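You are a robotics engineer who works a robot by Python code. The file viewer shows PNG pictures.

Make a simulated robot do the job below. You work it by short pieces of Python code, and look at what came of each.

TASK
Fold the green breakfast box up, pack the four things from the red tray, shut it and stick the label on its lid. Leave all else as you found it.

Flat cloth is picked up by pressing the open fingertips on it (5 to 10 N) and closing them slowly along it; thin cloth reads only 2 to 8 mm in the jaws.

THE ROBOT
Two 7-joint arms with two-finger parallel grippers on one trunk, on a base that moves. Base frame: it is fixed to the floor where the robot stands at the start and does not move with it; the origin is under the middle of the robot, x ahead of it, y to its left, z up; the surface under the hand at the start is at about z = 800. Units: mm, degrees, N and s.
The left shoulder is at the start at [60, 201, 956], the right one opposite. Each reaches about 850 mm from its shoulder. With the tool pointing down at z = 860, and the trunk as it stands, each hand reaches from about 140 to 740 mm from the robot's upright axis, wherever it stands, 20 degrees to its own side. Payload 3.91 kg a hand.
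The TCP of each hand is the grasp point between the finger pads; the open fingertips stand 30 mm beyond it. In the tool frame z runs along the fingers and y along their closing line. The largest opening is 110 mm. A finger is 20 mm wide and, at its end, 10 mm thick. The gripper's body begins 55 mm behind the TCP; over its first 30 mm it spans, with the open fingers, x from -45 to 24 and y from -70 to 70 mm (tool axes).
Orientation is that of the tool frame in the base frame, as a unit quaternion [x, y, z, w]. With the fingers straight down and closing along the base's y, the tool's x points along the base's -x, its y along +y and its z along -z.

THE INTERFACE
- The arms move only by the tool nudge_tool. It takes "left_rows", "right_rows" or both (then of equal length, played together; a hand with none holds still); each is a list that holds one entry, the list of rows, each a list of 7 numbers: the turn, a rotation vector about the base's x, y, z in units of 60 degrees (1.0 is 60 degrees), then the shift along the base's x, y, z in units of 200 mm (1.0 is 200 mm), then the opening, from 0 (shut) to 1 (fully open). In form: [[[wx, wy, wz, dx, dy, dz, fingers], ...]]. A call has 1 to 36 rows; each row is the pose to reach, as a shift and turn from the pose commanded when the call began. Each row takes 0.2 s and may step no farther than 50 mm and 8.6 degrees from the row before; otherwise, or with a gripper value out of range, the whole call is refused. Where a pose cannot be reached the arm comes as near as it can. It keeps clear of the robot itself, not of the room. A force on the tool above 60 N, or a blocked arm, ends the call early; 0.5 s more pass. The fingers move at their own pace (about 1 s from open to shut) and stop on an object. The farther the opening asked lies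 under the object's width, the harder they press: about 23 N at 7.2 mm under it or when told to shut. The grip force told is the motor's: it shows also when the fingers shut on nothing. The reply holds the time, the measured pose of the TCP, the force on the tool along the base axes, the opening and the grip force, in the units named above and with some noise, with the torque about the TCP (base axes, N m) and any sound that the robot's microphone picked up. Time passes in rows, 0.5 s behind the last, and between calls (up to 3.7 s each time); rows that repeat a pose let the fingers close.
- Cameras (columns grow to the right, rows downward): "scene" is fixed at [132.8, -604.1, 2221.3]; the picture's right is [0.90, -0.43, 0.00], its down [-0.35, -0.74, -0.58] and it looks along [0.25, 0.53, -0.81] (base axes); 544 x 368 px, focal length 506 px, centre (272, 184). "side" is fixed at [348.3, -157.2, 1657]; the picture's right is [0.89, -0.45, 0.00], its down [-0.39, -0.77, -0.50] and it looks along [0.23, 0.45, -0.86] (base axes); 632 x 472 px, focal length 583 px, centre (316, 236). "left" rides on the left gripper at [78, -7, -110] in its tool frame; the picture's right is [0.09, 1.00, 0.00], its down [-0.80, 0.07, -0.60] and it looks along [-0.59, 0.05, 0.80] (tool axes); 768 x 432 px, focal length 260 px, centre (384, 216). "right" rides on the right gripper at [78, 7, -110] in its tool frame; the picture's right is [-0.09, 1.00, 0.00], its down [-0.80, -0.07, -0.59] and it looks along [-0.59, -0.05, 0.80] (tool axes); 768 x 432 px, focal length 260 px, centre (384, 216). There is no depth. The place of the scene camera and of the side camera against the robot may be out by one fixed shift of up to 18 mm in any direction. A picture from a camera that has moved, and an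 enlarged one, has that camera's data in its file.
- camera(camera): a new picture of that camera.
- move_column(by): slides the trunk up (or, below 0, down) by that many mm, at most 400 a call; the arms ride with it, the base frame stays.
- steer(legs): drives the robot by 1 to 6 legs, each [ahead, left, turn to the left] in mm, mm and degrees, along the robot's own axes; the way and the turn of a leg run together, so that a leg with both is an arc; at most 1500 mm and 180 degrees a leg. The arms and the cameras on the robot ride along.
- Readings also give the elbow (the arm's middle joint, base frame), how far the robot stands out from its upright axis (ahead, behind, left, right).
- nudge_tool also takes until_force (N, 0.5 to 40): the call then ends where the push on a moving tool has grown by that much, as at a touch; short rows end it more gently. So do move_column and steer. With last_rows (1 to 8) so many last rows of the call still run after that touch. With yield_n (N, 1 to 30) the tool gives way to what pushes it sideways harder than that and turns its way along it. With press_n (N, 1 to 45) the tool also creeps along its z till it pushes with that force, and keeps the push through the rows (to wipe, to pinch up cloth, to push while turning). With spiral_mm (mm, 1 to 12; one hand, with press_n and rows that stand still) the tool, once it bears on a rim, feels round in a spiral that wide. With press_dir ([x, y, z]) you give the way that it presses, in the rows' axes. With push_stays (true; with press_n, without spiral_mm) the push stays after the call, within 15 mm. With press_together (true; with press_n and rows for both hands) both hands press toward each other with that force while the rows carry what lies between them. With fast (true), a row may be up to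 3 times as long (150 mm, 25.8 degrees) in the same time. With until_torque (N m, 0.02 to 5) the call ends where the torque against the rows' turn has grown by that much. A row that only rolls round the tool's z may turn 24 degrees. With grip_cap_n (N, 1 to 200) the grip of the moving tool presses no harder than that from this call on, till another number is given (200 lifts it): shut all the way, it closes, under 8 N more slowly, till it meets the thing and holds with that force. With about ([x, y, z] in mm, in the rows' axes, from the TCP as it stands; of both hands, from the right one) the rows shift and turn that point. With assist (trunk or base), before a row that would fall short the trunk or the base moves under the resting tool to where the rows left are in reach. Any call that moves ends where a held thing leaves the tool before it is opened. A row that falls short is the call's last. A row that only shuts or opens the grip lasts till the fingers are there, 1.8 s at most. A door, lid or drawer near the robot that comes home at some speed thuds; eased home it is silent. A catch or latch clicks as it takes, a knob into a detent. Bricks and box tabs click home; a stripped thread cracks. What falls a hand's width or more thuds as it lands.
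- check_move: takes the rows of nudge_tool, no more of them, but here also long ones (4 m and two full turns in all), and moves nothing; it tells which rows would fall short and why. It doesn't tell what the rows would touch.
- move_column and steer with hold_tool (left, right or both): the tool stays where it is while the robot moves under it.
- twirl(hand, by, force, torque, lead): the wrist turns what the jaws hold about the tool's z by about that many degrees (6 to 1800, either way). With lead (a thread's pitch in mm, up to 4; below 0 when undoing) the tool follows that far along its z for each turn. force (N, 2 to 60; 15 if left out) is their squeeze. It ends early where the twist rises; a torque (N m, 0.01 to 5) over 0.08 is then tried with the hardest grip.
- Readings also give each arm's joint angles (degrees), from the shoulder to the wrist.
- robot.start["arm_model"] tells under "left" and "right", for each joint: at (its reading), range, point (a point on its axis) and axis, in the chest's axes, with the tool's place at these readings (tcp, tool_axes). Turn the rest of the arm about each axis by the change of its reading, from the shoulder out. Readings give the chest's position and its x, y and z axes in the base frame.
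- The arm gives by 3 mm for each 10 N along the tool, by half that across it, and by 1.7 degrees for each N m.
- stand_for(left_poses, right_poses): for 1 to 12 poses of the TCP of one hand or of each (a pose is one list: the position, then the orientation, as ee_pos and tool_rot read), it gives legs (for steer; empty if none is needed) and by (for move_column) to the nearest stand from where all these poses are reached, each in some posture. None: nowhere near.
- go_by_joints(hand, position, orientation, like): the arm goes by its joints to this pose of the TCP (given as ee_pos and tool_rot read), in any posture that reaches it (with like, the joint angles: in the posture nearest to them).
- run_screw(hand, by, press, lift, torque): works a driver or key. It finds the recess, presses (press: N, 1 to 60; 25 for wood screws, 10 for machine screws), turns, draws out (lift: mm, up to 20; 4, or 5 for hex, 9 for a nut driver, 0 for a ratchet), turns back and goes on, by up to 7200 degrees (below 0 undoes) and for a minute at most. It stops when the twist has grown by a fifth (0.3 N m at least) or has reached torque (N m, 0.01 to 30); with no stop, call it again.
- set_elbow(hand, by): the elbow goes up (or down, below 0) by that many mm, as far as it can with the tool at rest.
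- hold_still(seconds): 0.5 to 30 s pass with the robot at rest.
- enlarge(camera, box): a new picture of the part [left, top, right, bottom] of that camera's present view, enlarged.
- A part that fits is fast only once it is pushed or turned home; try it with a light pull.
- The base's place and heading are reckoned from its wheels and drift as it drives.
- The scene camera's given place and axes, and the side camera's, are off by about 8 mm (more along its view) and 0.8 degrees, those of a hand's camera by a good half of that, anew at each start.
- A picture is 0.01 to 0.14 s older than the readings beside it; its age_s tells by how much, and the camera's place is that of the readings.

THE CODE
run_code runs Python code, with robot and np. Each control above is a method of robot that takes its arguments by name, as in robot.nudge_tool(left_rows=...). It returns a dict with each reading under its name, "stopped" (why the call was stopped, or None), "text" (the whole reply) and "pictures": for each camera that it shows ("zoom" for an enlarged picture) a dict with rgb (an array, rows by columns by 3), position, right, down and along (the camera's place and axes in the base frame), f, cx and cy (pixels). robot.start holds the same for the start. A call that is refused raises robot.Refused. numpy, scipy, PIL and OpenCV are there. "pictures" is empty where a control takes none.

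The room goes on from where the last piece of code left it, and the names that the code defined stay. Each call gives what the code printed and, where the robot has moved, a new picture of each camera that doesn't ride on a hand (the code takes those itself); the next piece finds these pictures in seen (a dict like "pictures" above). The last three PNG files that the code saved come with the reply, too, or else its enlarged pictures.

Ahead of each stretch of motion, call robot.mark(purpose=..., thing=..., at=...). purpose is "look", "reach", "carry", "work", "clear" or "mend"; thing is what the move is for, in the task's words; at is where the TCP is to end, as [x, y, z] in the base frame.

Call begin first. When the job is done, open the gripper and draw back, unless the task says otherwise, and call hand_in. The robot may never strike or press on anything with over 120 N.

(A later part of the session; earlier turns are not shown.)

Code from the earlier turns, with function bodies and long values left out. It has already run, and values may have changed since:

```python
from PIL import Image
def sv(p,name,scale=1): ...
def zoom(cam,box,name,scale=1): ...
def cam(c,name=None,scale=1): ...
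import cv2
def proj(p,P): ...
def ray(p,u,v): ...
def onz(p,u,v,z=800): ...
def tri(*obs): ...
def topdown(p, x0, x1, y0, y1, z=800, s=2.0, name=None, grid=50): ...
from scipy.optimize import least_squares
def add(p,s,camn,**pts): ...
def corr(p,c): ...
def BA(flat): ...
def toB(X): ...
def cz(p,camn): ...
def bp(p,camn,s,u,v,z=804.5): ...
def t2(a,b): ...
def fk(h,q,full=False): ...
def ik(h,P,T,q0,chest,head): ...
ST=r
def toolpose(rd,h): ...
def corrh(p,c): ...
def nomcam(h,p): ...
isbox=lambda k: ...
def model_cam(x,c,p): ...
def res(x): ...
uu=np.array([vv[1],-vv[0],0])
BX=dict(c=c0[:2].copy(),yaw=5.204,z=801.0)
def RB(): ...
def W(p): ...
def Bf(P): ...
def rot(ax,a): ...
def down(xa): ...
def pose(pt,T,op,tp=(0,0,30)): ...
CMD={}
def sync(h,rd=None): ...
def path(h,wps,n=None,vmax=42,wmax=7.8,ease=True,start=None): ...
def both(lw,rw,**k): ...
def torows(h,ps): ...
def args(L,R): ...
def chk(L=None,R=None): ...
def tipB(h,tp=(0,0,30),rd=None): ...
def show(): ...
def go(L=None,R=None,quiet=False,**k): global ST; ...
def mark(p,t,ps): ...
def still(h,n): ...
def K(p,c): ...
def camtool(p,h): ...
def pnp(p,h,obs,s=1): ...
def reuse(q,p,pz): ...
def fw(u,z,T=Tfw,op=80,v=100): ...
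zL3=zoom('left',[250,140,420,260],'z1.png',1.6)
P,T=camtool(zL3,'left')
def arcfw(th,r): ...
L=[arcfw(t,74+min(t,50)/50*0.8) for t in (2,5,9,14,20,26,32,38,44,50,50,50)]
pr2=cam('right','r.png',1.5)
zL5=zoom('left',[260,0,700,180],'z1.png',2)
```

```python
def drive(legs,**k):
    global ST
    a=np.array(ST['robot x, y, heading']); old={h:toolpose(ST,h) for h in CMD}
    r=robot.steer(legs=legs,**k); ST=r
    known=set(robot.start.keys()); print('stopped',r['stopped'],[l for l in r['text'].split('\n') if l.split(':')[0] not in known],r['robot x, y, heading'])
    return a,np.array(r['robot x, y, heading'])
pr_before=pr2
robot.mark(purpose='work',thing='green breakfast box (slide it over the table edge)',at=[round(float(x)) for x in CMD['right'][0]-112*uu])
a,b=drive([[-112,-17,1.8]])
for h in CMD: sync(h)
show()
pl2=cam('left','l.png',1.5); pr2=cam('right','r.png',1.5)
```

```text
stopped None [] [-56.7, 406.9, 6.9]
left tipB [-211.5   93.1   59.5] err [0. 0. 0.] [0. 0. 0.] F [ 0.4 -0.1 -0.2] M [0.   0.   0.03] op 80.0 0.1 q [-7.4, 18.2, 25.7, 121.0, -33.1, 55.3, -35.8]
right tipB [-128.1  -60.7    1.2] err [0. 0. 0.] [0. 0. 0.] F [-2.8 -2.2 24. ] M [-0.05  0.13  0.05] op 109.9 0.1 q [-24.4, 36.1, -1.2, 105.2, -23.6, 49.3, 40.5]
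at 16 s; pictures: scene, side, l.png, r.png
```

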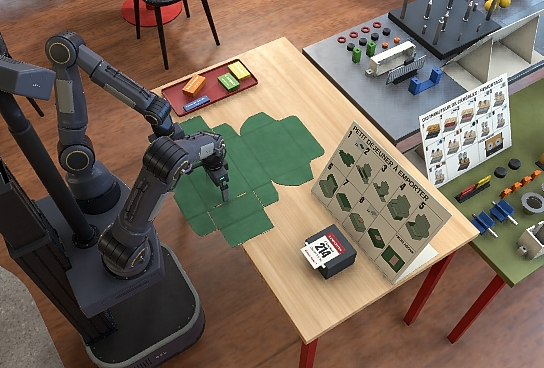

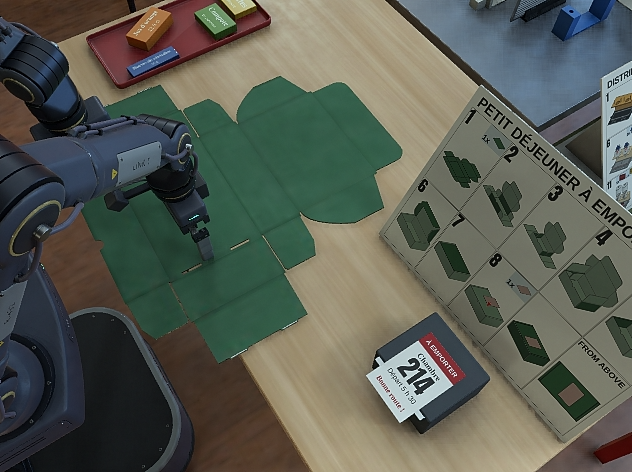

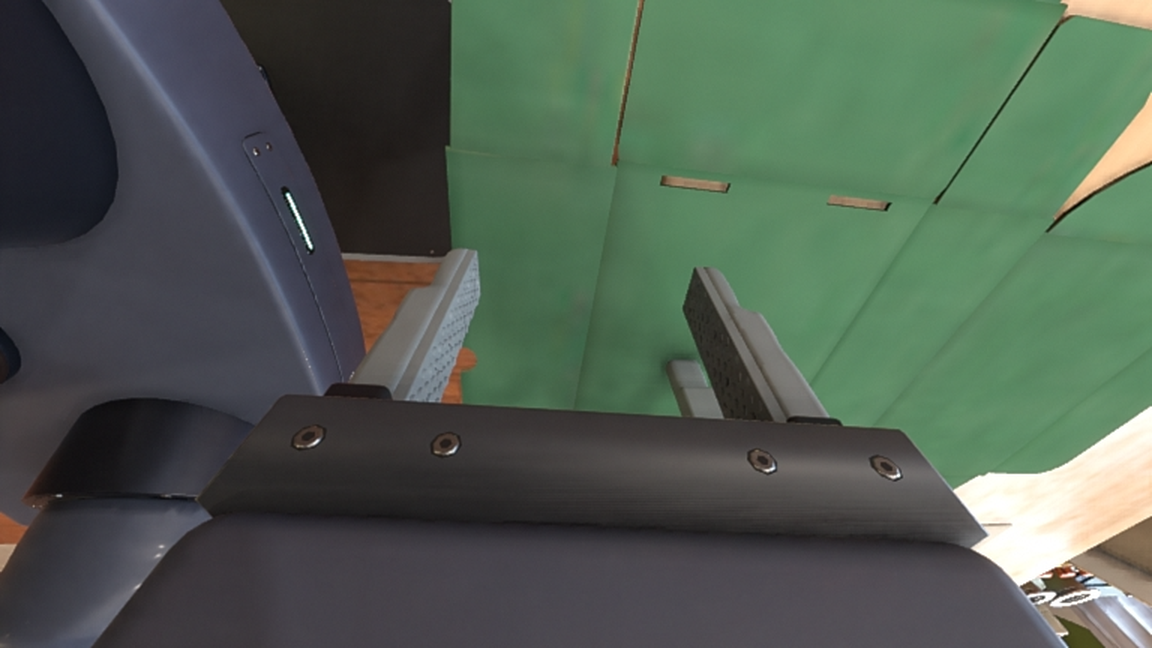

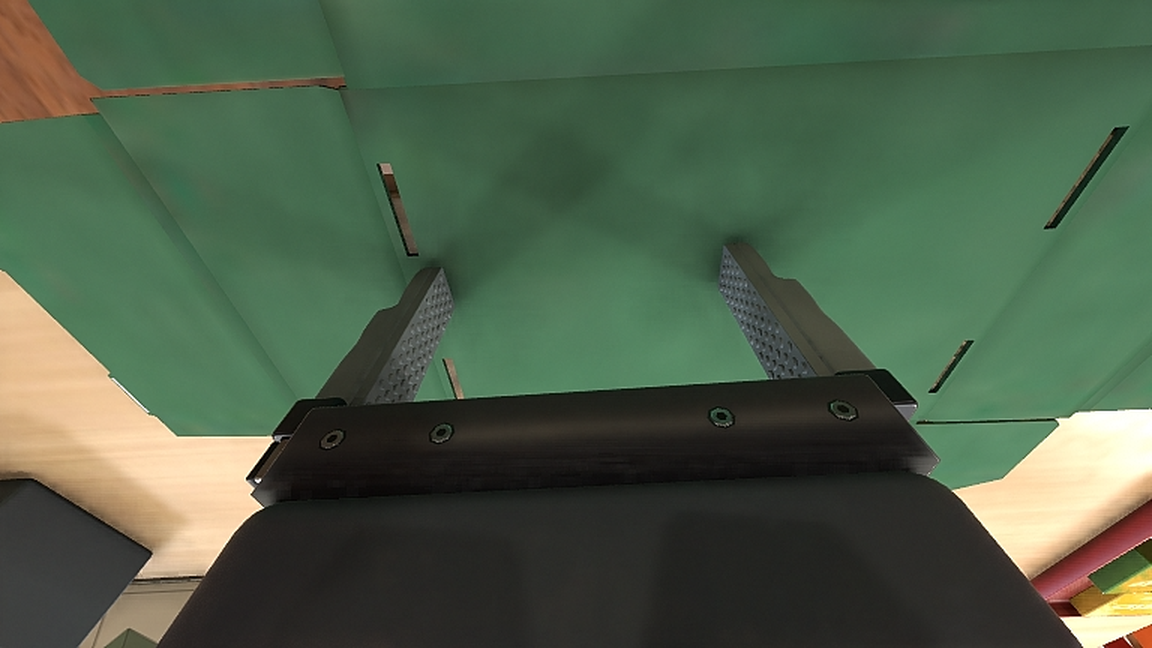

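```python
def fitbox(obs,fitz=False,setit=True):
    "obs: (corrected picture, box point, u, v)"
    old=dict(BX)
    def f(x):
        R=rot('z',x[2]); o=np.array([x[0],x[1],x[3]])
        return np.concatenate([proj(p,R@np.array(X,float)+o)-[u,v] for p,X,u,v in obs]+[[(x[3]-old['z'])/(2 if fitz else .01)]])
    s=least_squares(f,[*BX['c'],BX['yaw'],BX['z']]); print('box',s.x.round(2),'rms',np.sqrt(np.mean(s.fun**2)).round(2))
    if setit: BX.update(c=s.x[:2].copy(),yaw=s.x[2],z=s.x[3])
    return s.x
q=K(pl2,'left'); ol=[(q,X,u/1.5,v/1.5) for X,(u,v) in [((-62,119.5,0),(660,186)),((-62,123.8,0),(663,176)),((-27.1,123.8,0),(731,182)),((-27.1,119.5,0),(728,193)),((27.1,119.5,0),(826,205)),((62,123.8,0),(891,202)),((62,119.5,0),(885,211)),((-161.7,125.3,0),(446,146))]]
q=K(pr2,'right'); orr=[(q,X,u/1.5,v/1.5) for X,(u,v) in [((-62,-123.8,0),(376,163)),((-62,-119.5,0),(391,163)),((-27.1,-123.8,0),(408,256)),((-27.1,-119.5,0),(420,255)),((-62,119.5,0),(1114,127)),((-62,123.8,0),(1129,126)),((-27.1,119.5,0),(1043,229)),((62,119.5,0),(927,393)),((77.6,-289,0),(177,436))]]
fitbox(ol,True,False); fitbox(orr,True,False); fitbox(ol+orr,True)
# box model
def Tr(ax,a,p):
    M=np.eye(4); M[:3,:3]=rot(ax,a); M[:3,3]=np.array(p)-M[:3,:3]@np.array(p,float); return M
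ANG=dict(F=0,B=0,lid=0,tuck=0,**{k+s:0 for k in('fe','be','o','s','i','d') for s in 'LR'})
HZ=-1.3
def panels(A=None):
    A={**ANG,**(A or {})}; out={}
    I=np.eye(4); MF=Tr('y',A['F'],(-84,0,HZ)); MB=Tr('y',-A['B'],(84,0,HZ)); ML=MB@Tr('y',-A['lid'],(164.3,0,HZ)); MT=ML@Tr('y',-A['tuck'],(326.7,0,HZ))
    out['base']=(I,[(-84,-128),(84,-128),(84,128),(-84,128)])
    out['F']=(MF,[(-84,-125.3),(-161.7,-125.3),(-161.7,125.3),(-84,125.3)])
    out['B']=(MB,[(84,-125),(164.3,-125),(164.3,125),(84,125)])
    out['lid']=(ML,[(164.3,-118),(326.7,-118),(326.7,118),(164.3,118)])
    out['tuck']=(MT,[(326.7,-113),(378,-112),(393,-104),(398.5,-90),(398.5,90),(393,104),(378,112),(326.7,113)])
    for s,g in(('L',1),('R',-1)):
        ear=[(87,125),(87,201),(91.3,204.8),(143.6,204.8),(156,179.7),(159.5,125)]
        out['fe'+s]=(MF@Tr('x',g*A['fe'+s],(0,g*125,HZ)),[(-a,g*b) for a,b in ear])
        out['be'+s]=(MB@Tr('x',g*A['be'+s],(0,g*125,HZ)),[(a,g*b) for a,b in ear])
        Mo=Tr('x',g*A['o'+s],(0,g*128,HZ)); Ms=Mo@Tr('x',g*A['s'+s],(0,g*206.5,HZ)); Mi=Ms@Tr('x',g*A['i'+s],(0,g*212.5,HZ))
        out['o'+s]=(Mo,[(-85,g*128),(85,g*128),(85,g*206.5),(-85,g*206.5)])
        out['s'+s]=(Ms,[(-81,g*206.5),(81,g*206.5),(81,g*212.5),(-81,g*212.5)])
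        out['i'+s]=(Mi,[(-81,g*212.5),(81,g*212.5),(77.8,g*288.8),(-77.8,g*288.8)])
        out['d'+s]=(ML@Tr('x',g*A['d'+s],(0,g*118,HZ)),[(164.5,g*118),(168,g*135),(178,g*152),(200,g*170),(234,g*185.5),(295,g*185.5),(320,g*118)])
    return out
def pp(name,a,b,A=None,z=0): return (panels(A)[name][0]@np.array([a,b,z,1.]))[:3]
def overlay(p,c,name,A=None,scale=1.5,only=None):
    q=K(p,c) if c else p; im=np.ascontiguousarray(np.array(Image.fromarray(p['rgb']).resize((int(p['rgb'].shape[1]*scale),int(p['rgb'].shape[0]*scale)),Image.LANCZOS)))
    for k,(M,pts) in panels(A).items():
        if only and k not in only: continue
        X=[W((M@np.array([a,b,0,1.]))[:3]) for a,b in pts]
        for a,b in zip(X,X[1:]+X[:1]):
            S=np.linspace(a,b,12); S=S[(S-q['position'])@q['along']>25]
            if len(S)>1: cv2.polylines(im,[np.clip(proj(q,S)*scale-.5,-5e3,5e3).round().astype('int32')],False,(255,255,0),1,cv2.LINE_AA)
    Image.fromarray(im).save(name)
zs=robot.enlarge(camera='side',box=[60,60,420,380])['pictures']['zoom']
overlay(zs,'side','a.png',scale=2); overlay(pl2,'left','b.png')
```

```text
box [380.04 451.52   4.93 800.01] rms 0.66
box [382.92 452.72   4.92 801.62] rms 0.41
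box [382.11 452.18   5.25 800.93] rms 1.83
at 16 s; pictures: a.png, b.png
```

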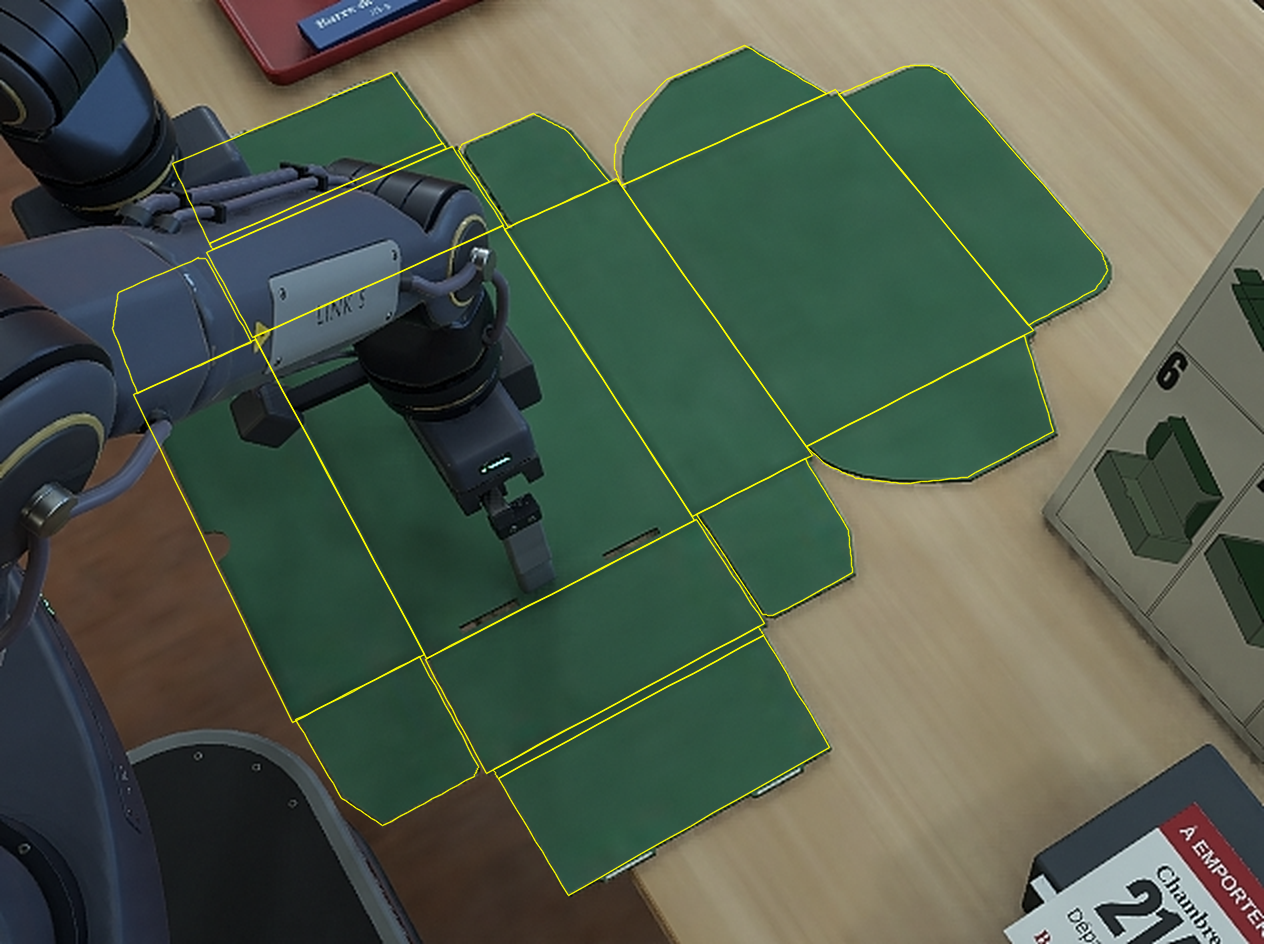

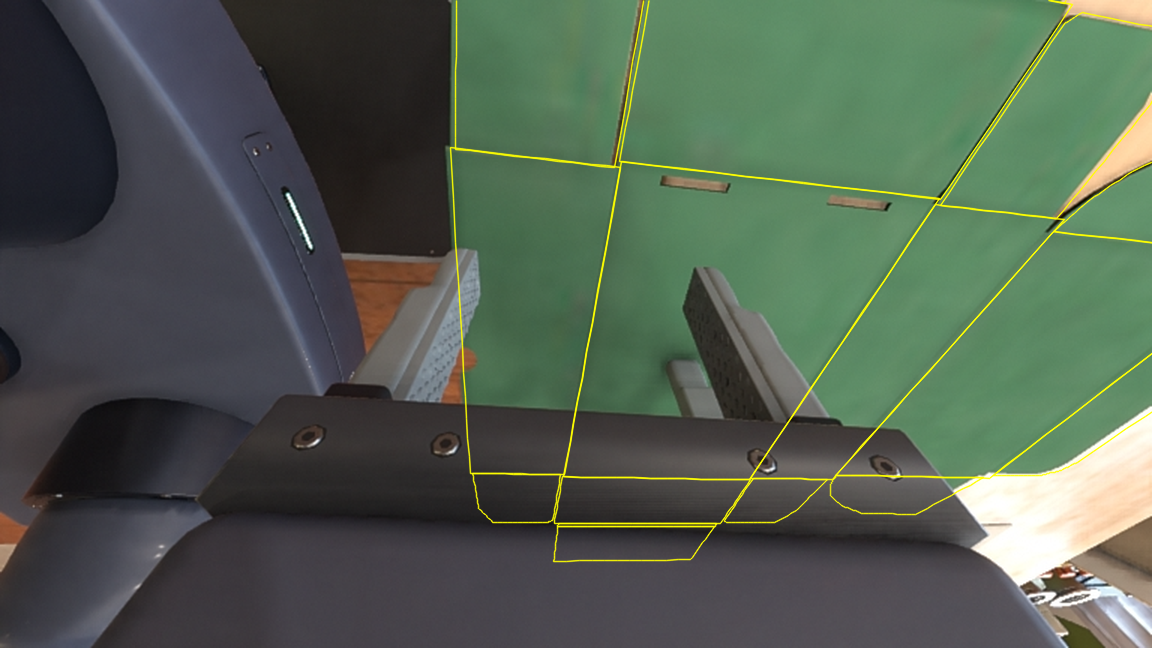

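```python
BX.update(c=np.array([381.0,452.0]),yaw=4.93,z=803.7)
def csync(h,p=None):
    p=p or cam(h); P,T=camtool(p,h); CMD[h]=(P,T,CMD[h][2])
csync('left',pl2)
def fw2(th,r,tilt=18,op=90,v=95,up=14):
    a=np.radians(th); return pose([-84-r*np.cos(a),v,-2+r*np.sin(a)],rot('y',-tilt)@down(90),op,(0,-op/2,30-up))
L=path('left',[fw2(18,92),fw2(2,84),fw2(0,80)],vmax=22)
mark('reach','green breakfast box (front wall edge)',L[-1])
L2=[fw2(0,77),fw2(1,74.5),fw2(4,73.7),fw2(9,73.7),fw2(15,73.7),fw2(22,73.7),fw2(30,73.7),fw2(30,73.7),fw2(30,73.7)]
chk(L+L2)
go(L)
mark('work','green breakfast box (fold the front wall up)',L2[-1])
go(L2)
pl2=cam('left','l.png',1.5); pr2=cam('right','r.png',1.5)
```

```text
every row is in reach
stopped: None | ["left joints allow a turn about the tool's z of: [170.0, -280.0]"]
left tipB [-115.3   95.1   -0.2] err [1.7 0.2 1.3] [-0.3  0.3 -0.1] F [-0.5  0.2  0.7] M [0.03 0.06 0.01] op 90.0 0.4 q [-16.4, 20.5, 18.6, 138.0, -64.8, 35.7, -3.4]
right tipB [-15.  -55.6  -1.4] err [ 1.5 -0.1  0.1] [0.  0.1 0. ] F [ 0.4 -0.2  1.5] M [ 0.01 -0.   -0.02] op 110.0 0.1 q [-24.4, 36.0, -1.2, 105.1, -23.5, 49.6, 40.5]
stopped: None | ['left_mean force: [-0.02, -0.19, -0.01]', 'right_mean force: [-0.34, 0.08, 1.68]', "left joints allow a turn about the tool's z of: [160.0, -200.0]"]
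left tipB [-100.4   94.6   36.4] err [ 0.4 -0.3  1. ] [-0.2  0.2 -0. ] F [ 0.1 -0.1  0. ] M [-0.03  0.05  0.01] op 89.9 0.0 q [-13.6, 15.6, 22.3, 132.8, -52.5, 41.2, -17.1]
right tipB [-15.4 -55.9  -1.4] err [ 1.1 -0.4  0.1] [ 0.   0.1 -0.1] F [-0.1 -0.2  2.1] M [0.03 0.03 0.03] op 110.0 0.0 q [-24.4, 35.9, -1.2, 105.2, -23.5, 49.5, 40.5]
at 20 s; pictures: scene, side, l.png, r.png
```

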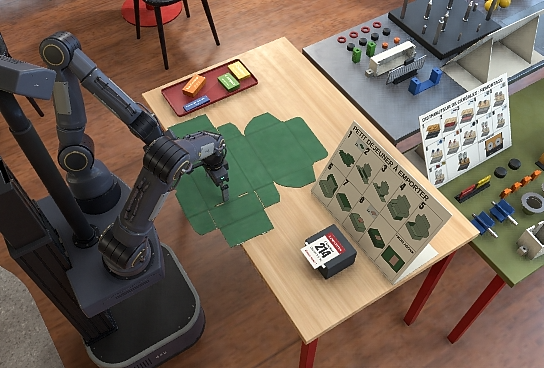

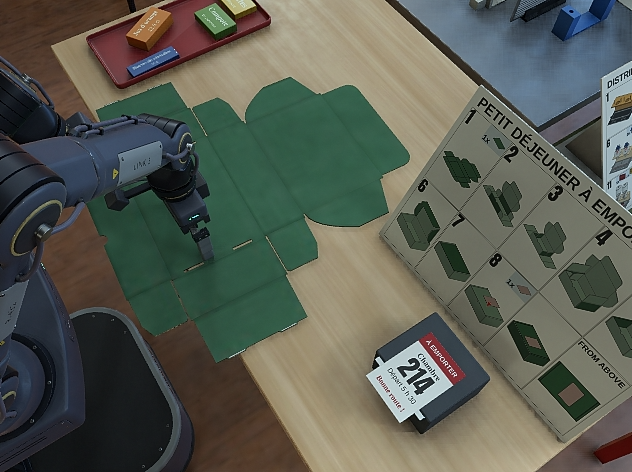

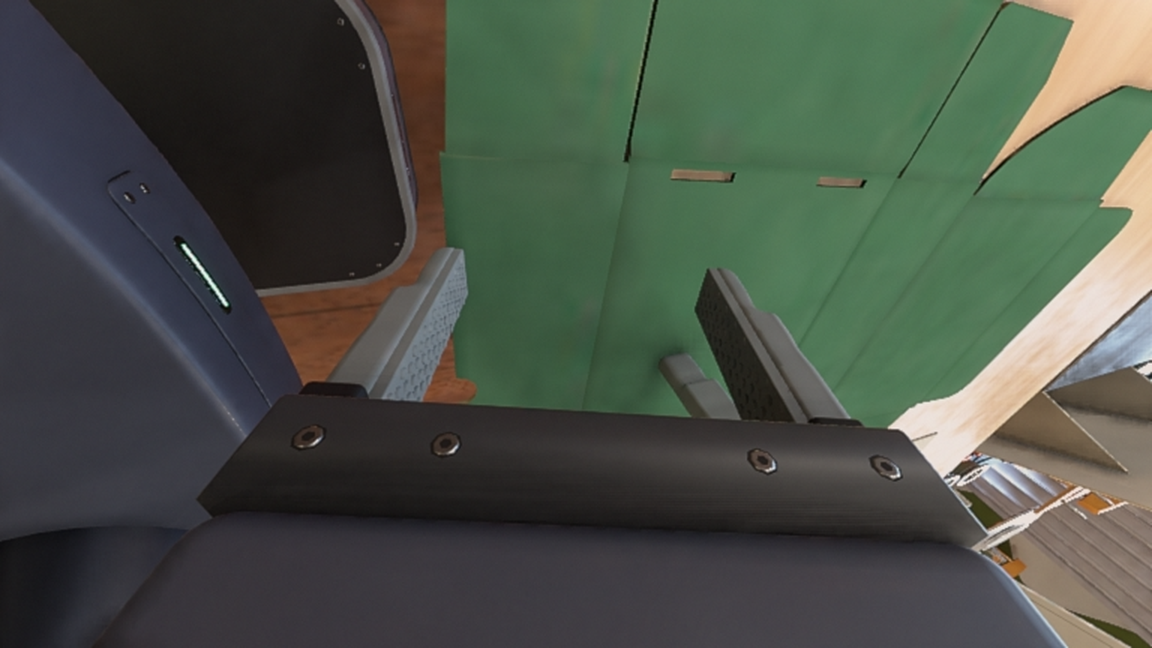

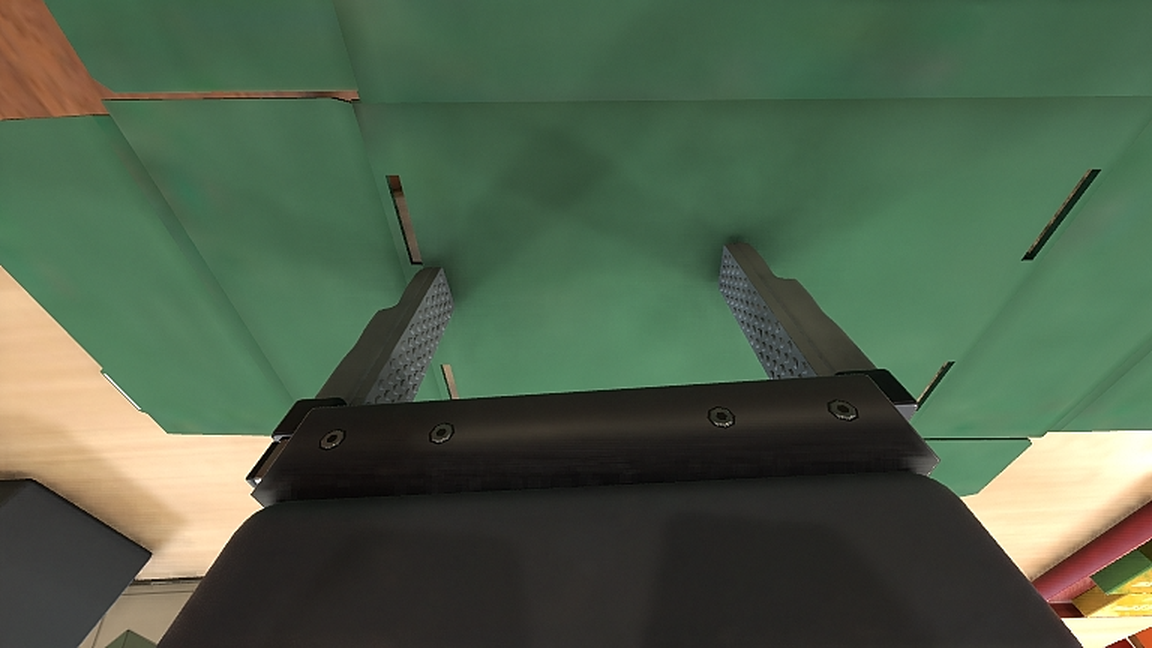

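```python
q=K(pl2,'left'); ol=[(q,X,u/1.5,v/1.5) for X,(u,v) in [((-62,119.5,0),(670,179)),((-62,123.8,0),(673,169)),((-27.1,123.8,0),(736,172)),((-27.1,119.5,0),(732,182)),((27.1,119.5,0),(816,185)),((62,123.8,0),(867,179)),((62,119.5,0),(862,188)),((-161.7,125.3,0),(440,152))]]
q=K(pr2,'right'); orr=[(q,X,u/1.5,v/1.5) for X,(u,v) in [((-62,-123.8,0),(386,175)),((-62,-119.5,0),(400,175)),((-27.1,-123.8,0),(411,264)),((-27.1,-119.5,0),(423,264)),((-62,119.5,0),(1087,170)),((-62,123.8,0),(1101,169)),((-27.1,119.5,0),(1020,261)),((27.1,123.8,0),(955,362)),((77.6,-289,0),(168,433))]]
fitbox(ol,True,False); fitbox(orr,True,False)
for h,p in(('left',pl2),('right',pr2)):
    P,T=camtool(p,h); print(h,(P+T@[0,0,30]).round(1),toolpose(ST,h)[0]+T@[0,0,30],CMD[h][0]+T@[0,0,30])
print(ST['robot x, y, heading'])
zs=robot.enlarge(camera='side',box=[60,60,420,380])['pictures']['zoom']
sv(zs,'a.png',2)
```

```text
box [389.49 451.42   2.72 800.43] rms 0.49
box [391.09 451.83   2.57 801.75] rms 0.44
left [272.8 537.3 839.9] [272.81584528 537.61772308 840.12752656] [272.38572915 537.91535627 839.10019557]
right [371.6 395.5 804.9] [370.49810416 395.00075466 802.30000007] [369.39810416 395.30075466 802.20000007]
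[-56.5, 406.9, 6.9]
at 20 s; pictures: a.png
```

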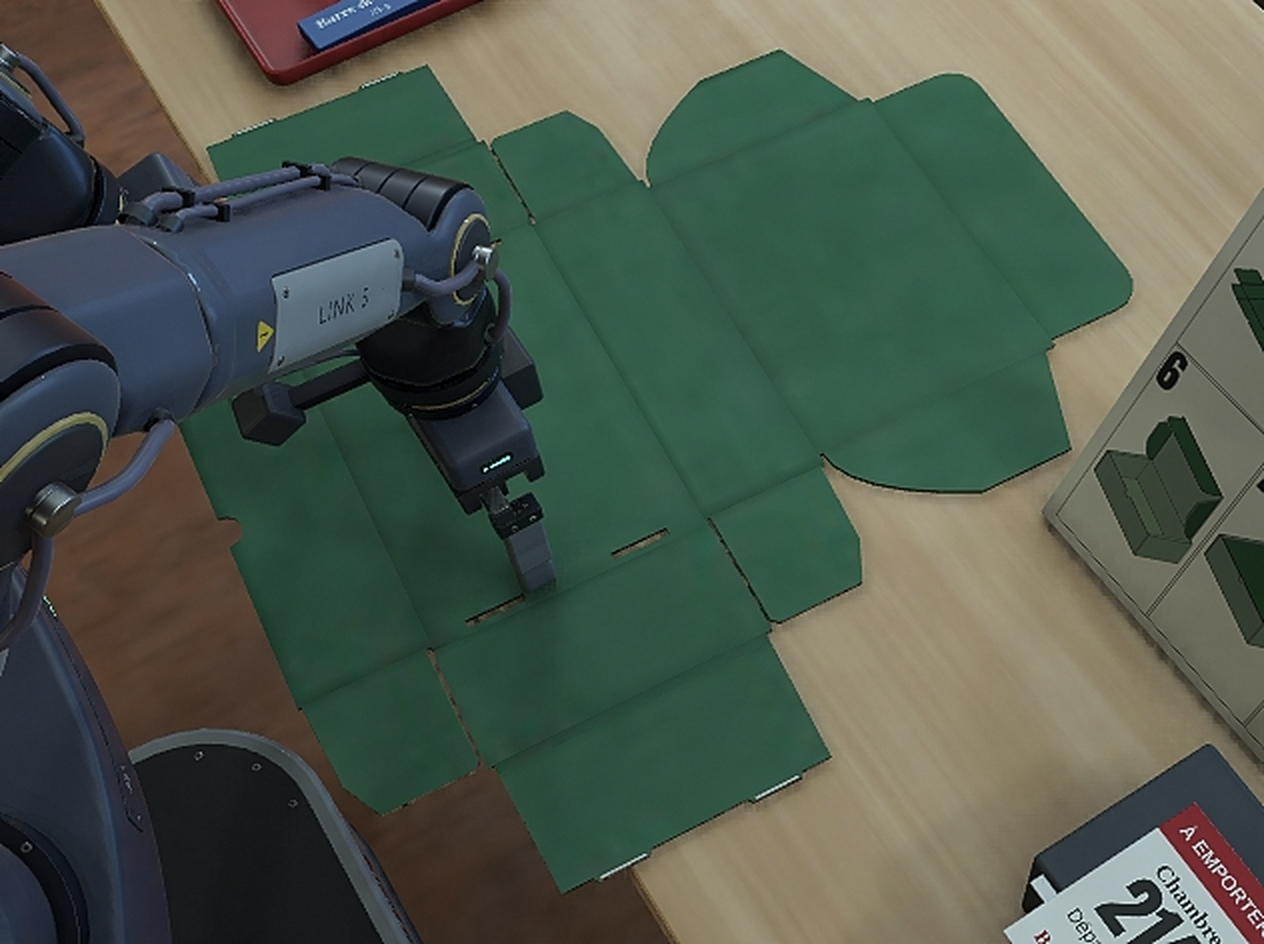

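```python
BX.update(c=np.array([390.3,451.6]),yaw=2.65)
P0,T0,_=CMD['right']; cc=np.array([*BX['c'],P0[2]])
def dr(f): 
    R=rot('z',4.6*f); return (cc+R@(P0-cc)+np.array([-10.5,0,0])*f,R@T0,110.)
R=[dr(f) for f in (0,0,0,0,.15,.4,.7,.9,1,1,1)]
mark('mend','green breakfast box (hold it down, square to the edge)',R[-1])
go(None,R,press_n=25,push_stays=True)
pl2=cam('left','l.png',1.5); pr2=cam('right','r.png',1.5)
```

```text
stopped: None | ['left_mean force: [-0.09, 0.21, 0.13]', 'right_mean force: [1.95, -0.39, 23.87]', 'right_still pressing with: 25', "right joints allow a turn about the tool's z of: [200.0, -240.0]"]
left tipB [-113.7   92.1   36.3] err [0.1 0.5 0.9] [-0.2  0.2 -0. ] F [-0.5  0.6 -0.5] M [ 0.05 -0.02  0.03] op 89.9 0.1 q [-13.6, 15.7, 22.2, 132.9, -52.7, 41.1, -17.0]
right tipB [-25.3 -54.5  -1.3] err [0. 0. 0.] [0. 0. 0.] F [ 2.  -0.4 26.3] M [-0.13 -0.   -0.73] op 109.9 0.0 q [-24.1, 35.7, -0.5, 105.9, -24.3, 49.1, 38.1]
at 22 s; pictures: scene, side, l.png, r.png
```

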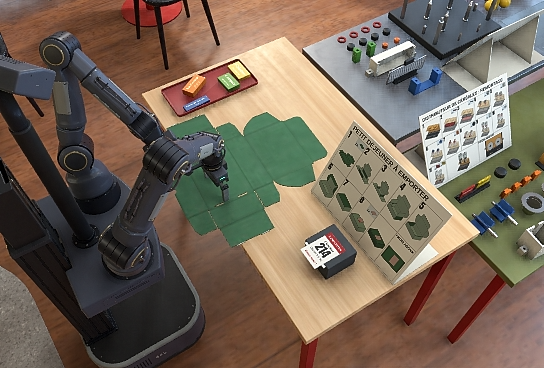

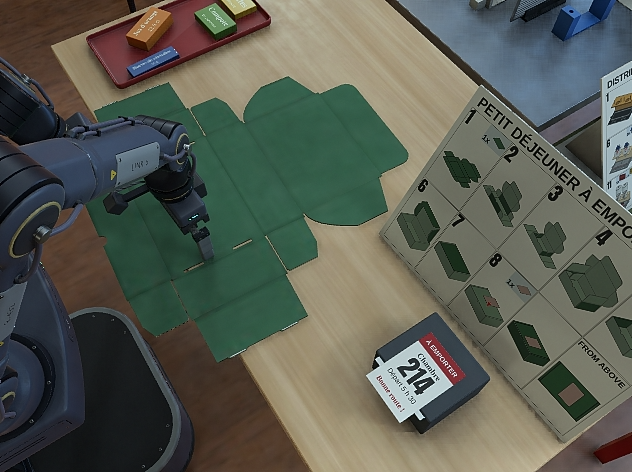

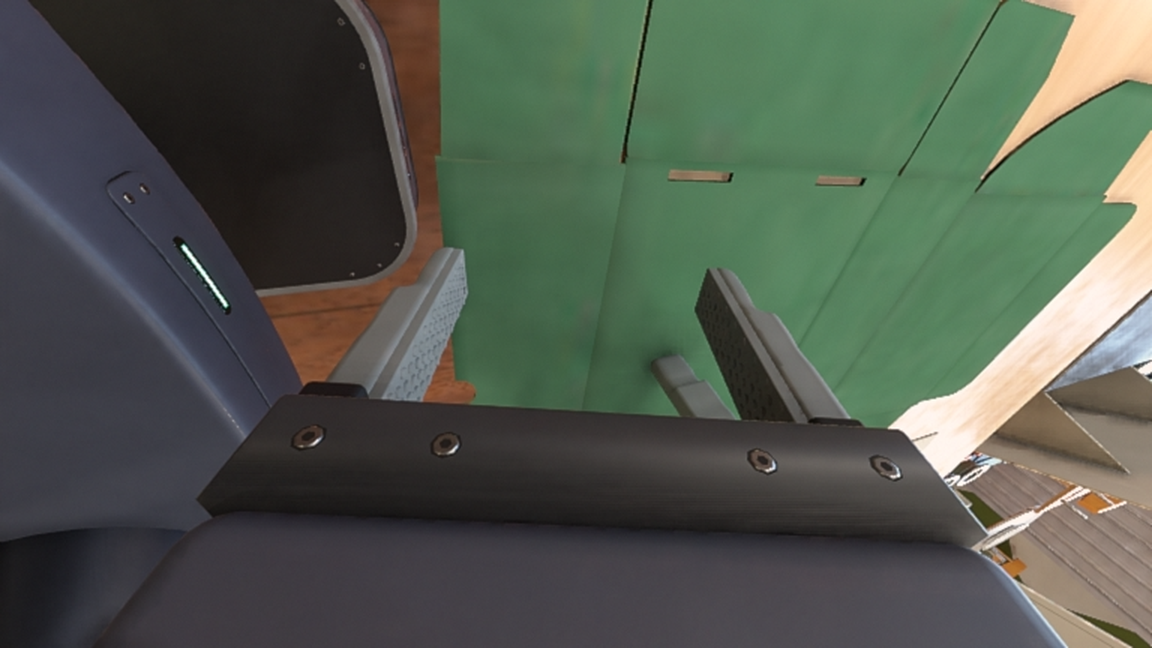

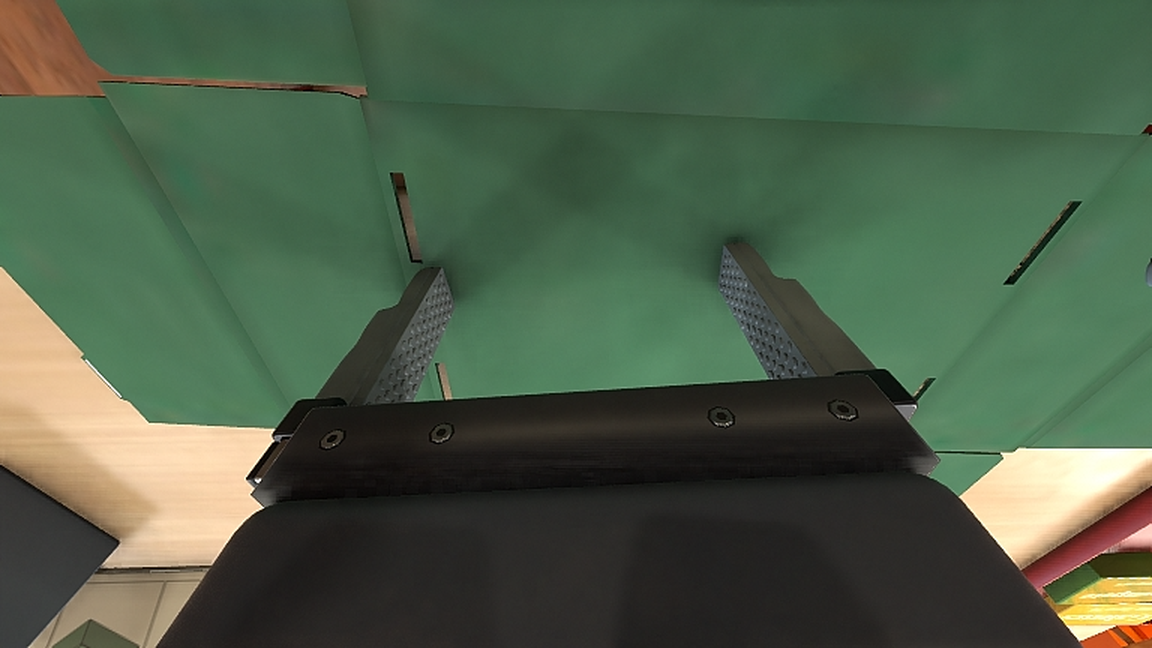

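```python
q=K(pl2,'left'); ol=[(q,X,u/1.5,v/1.5) for X,(u,v) in [((-62,119.5,0),(667,181)),((-62,123.8,0),(669,170)),((-27.1,123.8,0),(733,172)),((-27.1,119.5,0),(730,183)),((27.1,119.5,0),(815,184)),((62,123.8,0),(866,177)),((62,119.5,0),(862,186)),((-161.7,125.3,0),(436,156))]]
x=fitbox(ol,True,False); BX.update(c=x[:2].copy(),yaw=x[2])
def edge_u(v): 
    a=Bf([312.2,588.6,0]);b=Bf([350.2,274.2,0]); return a[0]+(v-a[1])*(b[0]-a[0])/(b[1]-a[1])
print([round(edge_u(v),1) for v in(-250,-170,0,170,250)])
def holding(h,f=15):
    ok=ST[h+'_wrist_force'][2]>f
    if not ok: raise Exception('hold lost')
L=path('left',[fw2(18,92),fw2(2,84),fw2(0,81)],vmax=22)
mark('mend','green breakfast box (front wall edge)',L[-1])
go(L); holding('right')
L2=[fw2(0,77),fw2(1,74),fw2(4,73),fw2(9,73),fw2(15,73),fw2(22,73),fw2(30,73),fw2(30,73),fw2(30,73)]
mark('work','green breakfast box (fold the front wall up)',L2[-1])
go(L2)
pl2=cam('left','l.png',1.5); pr2=cam('right','r.png',1.5)
```

```text
box [389.07 451.73   3.33 800.83] rms 0.52
[np.float64(-44.4), np.float64(-49.4), np.float64(-60.0), np.float64(-70.6), np.float64(-75.6)]
stopped: None | ['right_still pressing with: 25', "left joints allow a turn about the tool's z of: [170.0, -290.0]"]
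left tipB [-116.9   95.6   -0.9] err [1.  0.4 0.5] [ 0.3 -0.   0.2] F [-0.2 -0.2  0.5] M [-0.01 -0.01 -0.05] op 89.9 0.1 q [-15.4, 21.3, 17.9, 136.7, -65.4, 35.4, -6.2]
right tipB [-24.7 -54.4  -1.3] err [0. 0. 0.] [0. 0. 0.] F [ 2.5 -0.2 25.7] M [-0.13 -0.   -0.67] op 109.9 0.0 q [-24.1, 35.7, -0.5, 105.9, -24.3, 49.0, 38.1]
stopped: None | ['left_mean force: [-9.04, 0.88, -0.51]', 'right_mean force: [3.57, -0.57, 23.8]', 'right_still pressing with: 25', "left joints allow a turn about the tool's z of: [160.0, -200.0]"]
left tipB [-103.5   96.5   35.5] err [-3.1  1.4  0.5] [ 0.3  0.7 -0.2] F [-8.4  2.5 -0.1] M [ 0.06  0.28 -0.15] op 92.2 5.1 q [-12.1, 16.5, 22.0, 131.6, -52.4, 40.9, -21.0]
right tipB [-24.5 -54.3  -1.3] err [ 0.1 -0.   0. ] [ 0.1 -0.2  0.2] F [ 3.4 -0.7 24.1] M [-0.08 -0.04 -0.64] op 109.8 0.1 q [-24.0, 35.7, -0.5, 105.9, -24.4, 48.9, 37.9]
at 25 s; pictures: scene, side, l.png, r.png
```

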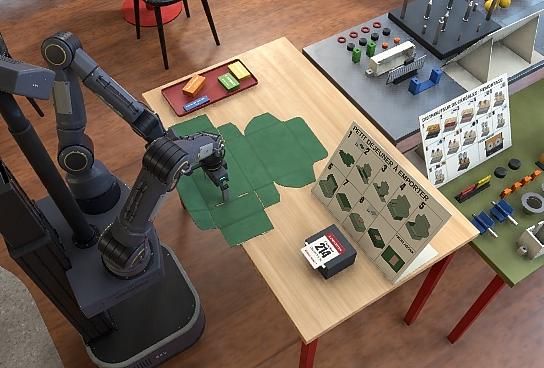

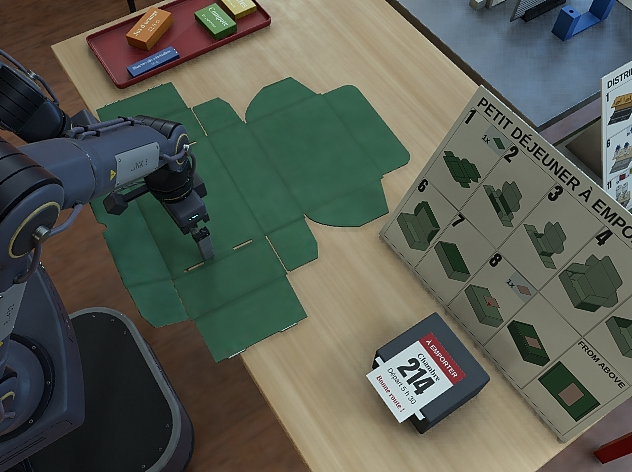

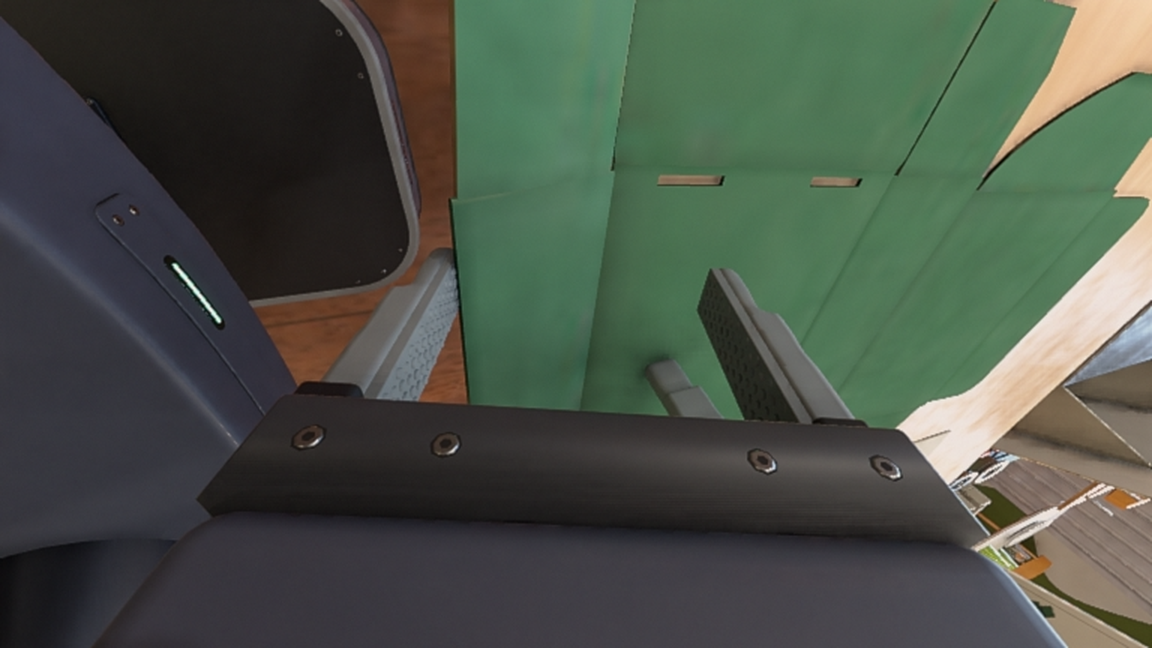

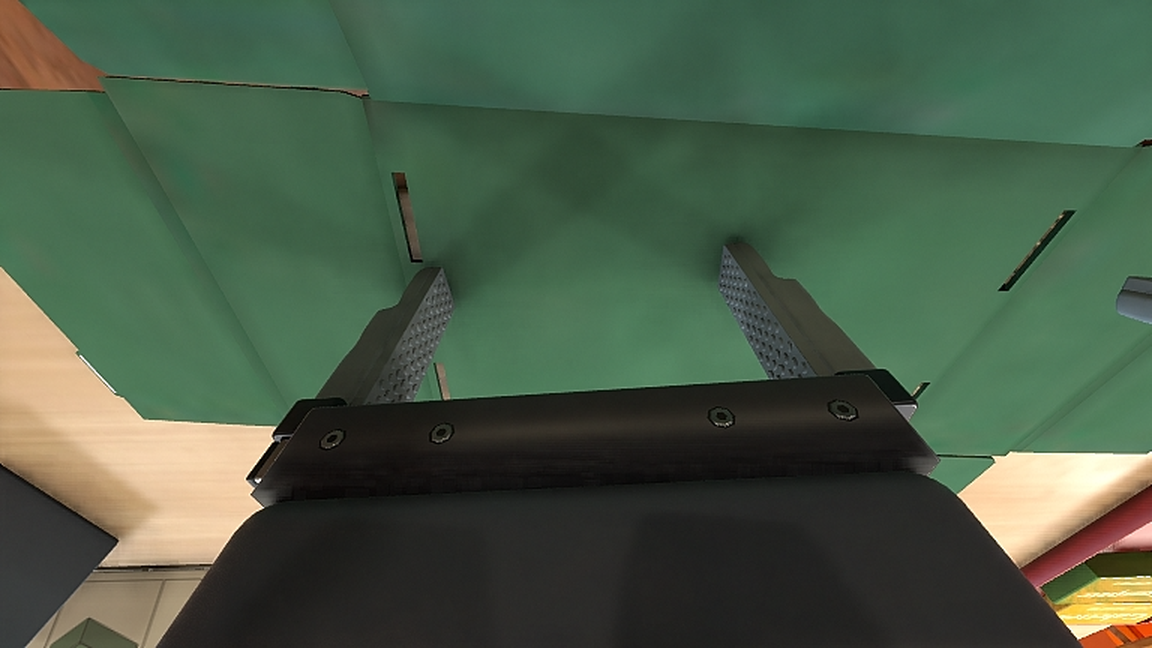

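```python
BX.update(c=BX['c']+[0.8,0],yaw=2.7)
L=[fw2(t,76.5,tilt=18*min(1,(90-t)/45)) for t in (37,46,55,64,73,82,90)]+[fw2(t,62,tilt=0,up=0) for t in (99,108,116,122,122,122)]
mark('work','green breakfast box (fold the front wall up)',L[-1])
go(L); holding('right')
pl2=cam('left','l.png',1.3); pr2=cam('right')
L=[fw2(t,62,tilt=0,up=0) for t in (112,98,84,72,66)]
mark('clear','green breakfast box (front wall)',L[-1])
go(L)
pl3=cam('left','l2.png',1.3); pr3=cam('right','r.png',1.3)
```

```text
stopped: None | ['left_mean force: [-7.37, -0.13, 6.43]', 'right_mean force: [3.69, 0.17, 24.73]', 'right_still pressing with: 25', "left joints allow a turn about the tool's z of: [140.0, -300.0]"]
left tipB [-8.  94.9 52.4] err [-1.5 -0.1  1.8] [0.  0.8 0.1] F [-7.3  0.2  5.6] M [-0.01  0.44 -0.03] op 91.7 3.9 q [-5.2, 34.2, 23.0, 97.2, -33.9, 65.4, -50.0]
right tipB [-24.7 -54.5  -1.3] err [ 0.1 -0.   0. ] [ 0.1 -0.2  0.2] F [ 3.4  0.4 25.5] M [-0.24  0.26 -0.46] op 109.8 0.0 q [-24.1, 35.7, -0.5, 105.9, -24.4, 49.0, 37.9]
stopped: None | ['right_still pressing with: 25', "left joints allow a turn about the tool's z of: [150.0, -300.0]"]
left tipB [-63.8  96.3  54.4] err [ 0.2  1.3 -0.2] [-0.  -0.3  0.2] F [-0.2  0.1 -0.3] M [-0.03 -0.03  0.05] op 90.0 0.1 q [-5.6, 26.2, 24.1, 109.6, -32.7, 60.7, -45.9]
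right tipB [-24.8 -54.5  -1.3] err [0. 0. 0.] [ 0.1 -0.3  0.2] F [ 2.5 -1.  25.6] M [-0.13  0.05 -0.44] op 109.8 0.0 q [-24.2, 35.6, -0.5, 106.1, -24.5, 48.8, 38.0]
at 29 s; pictures: scene, side, l.png, l2.png, r.png
```

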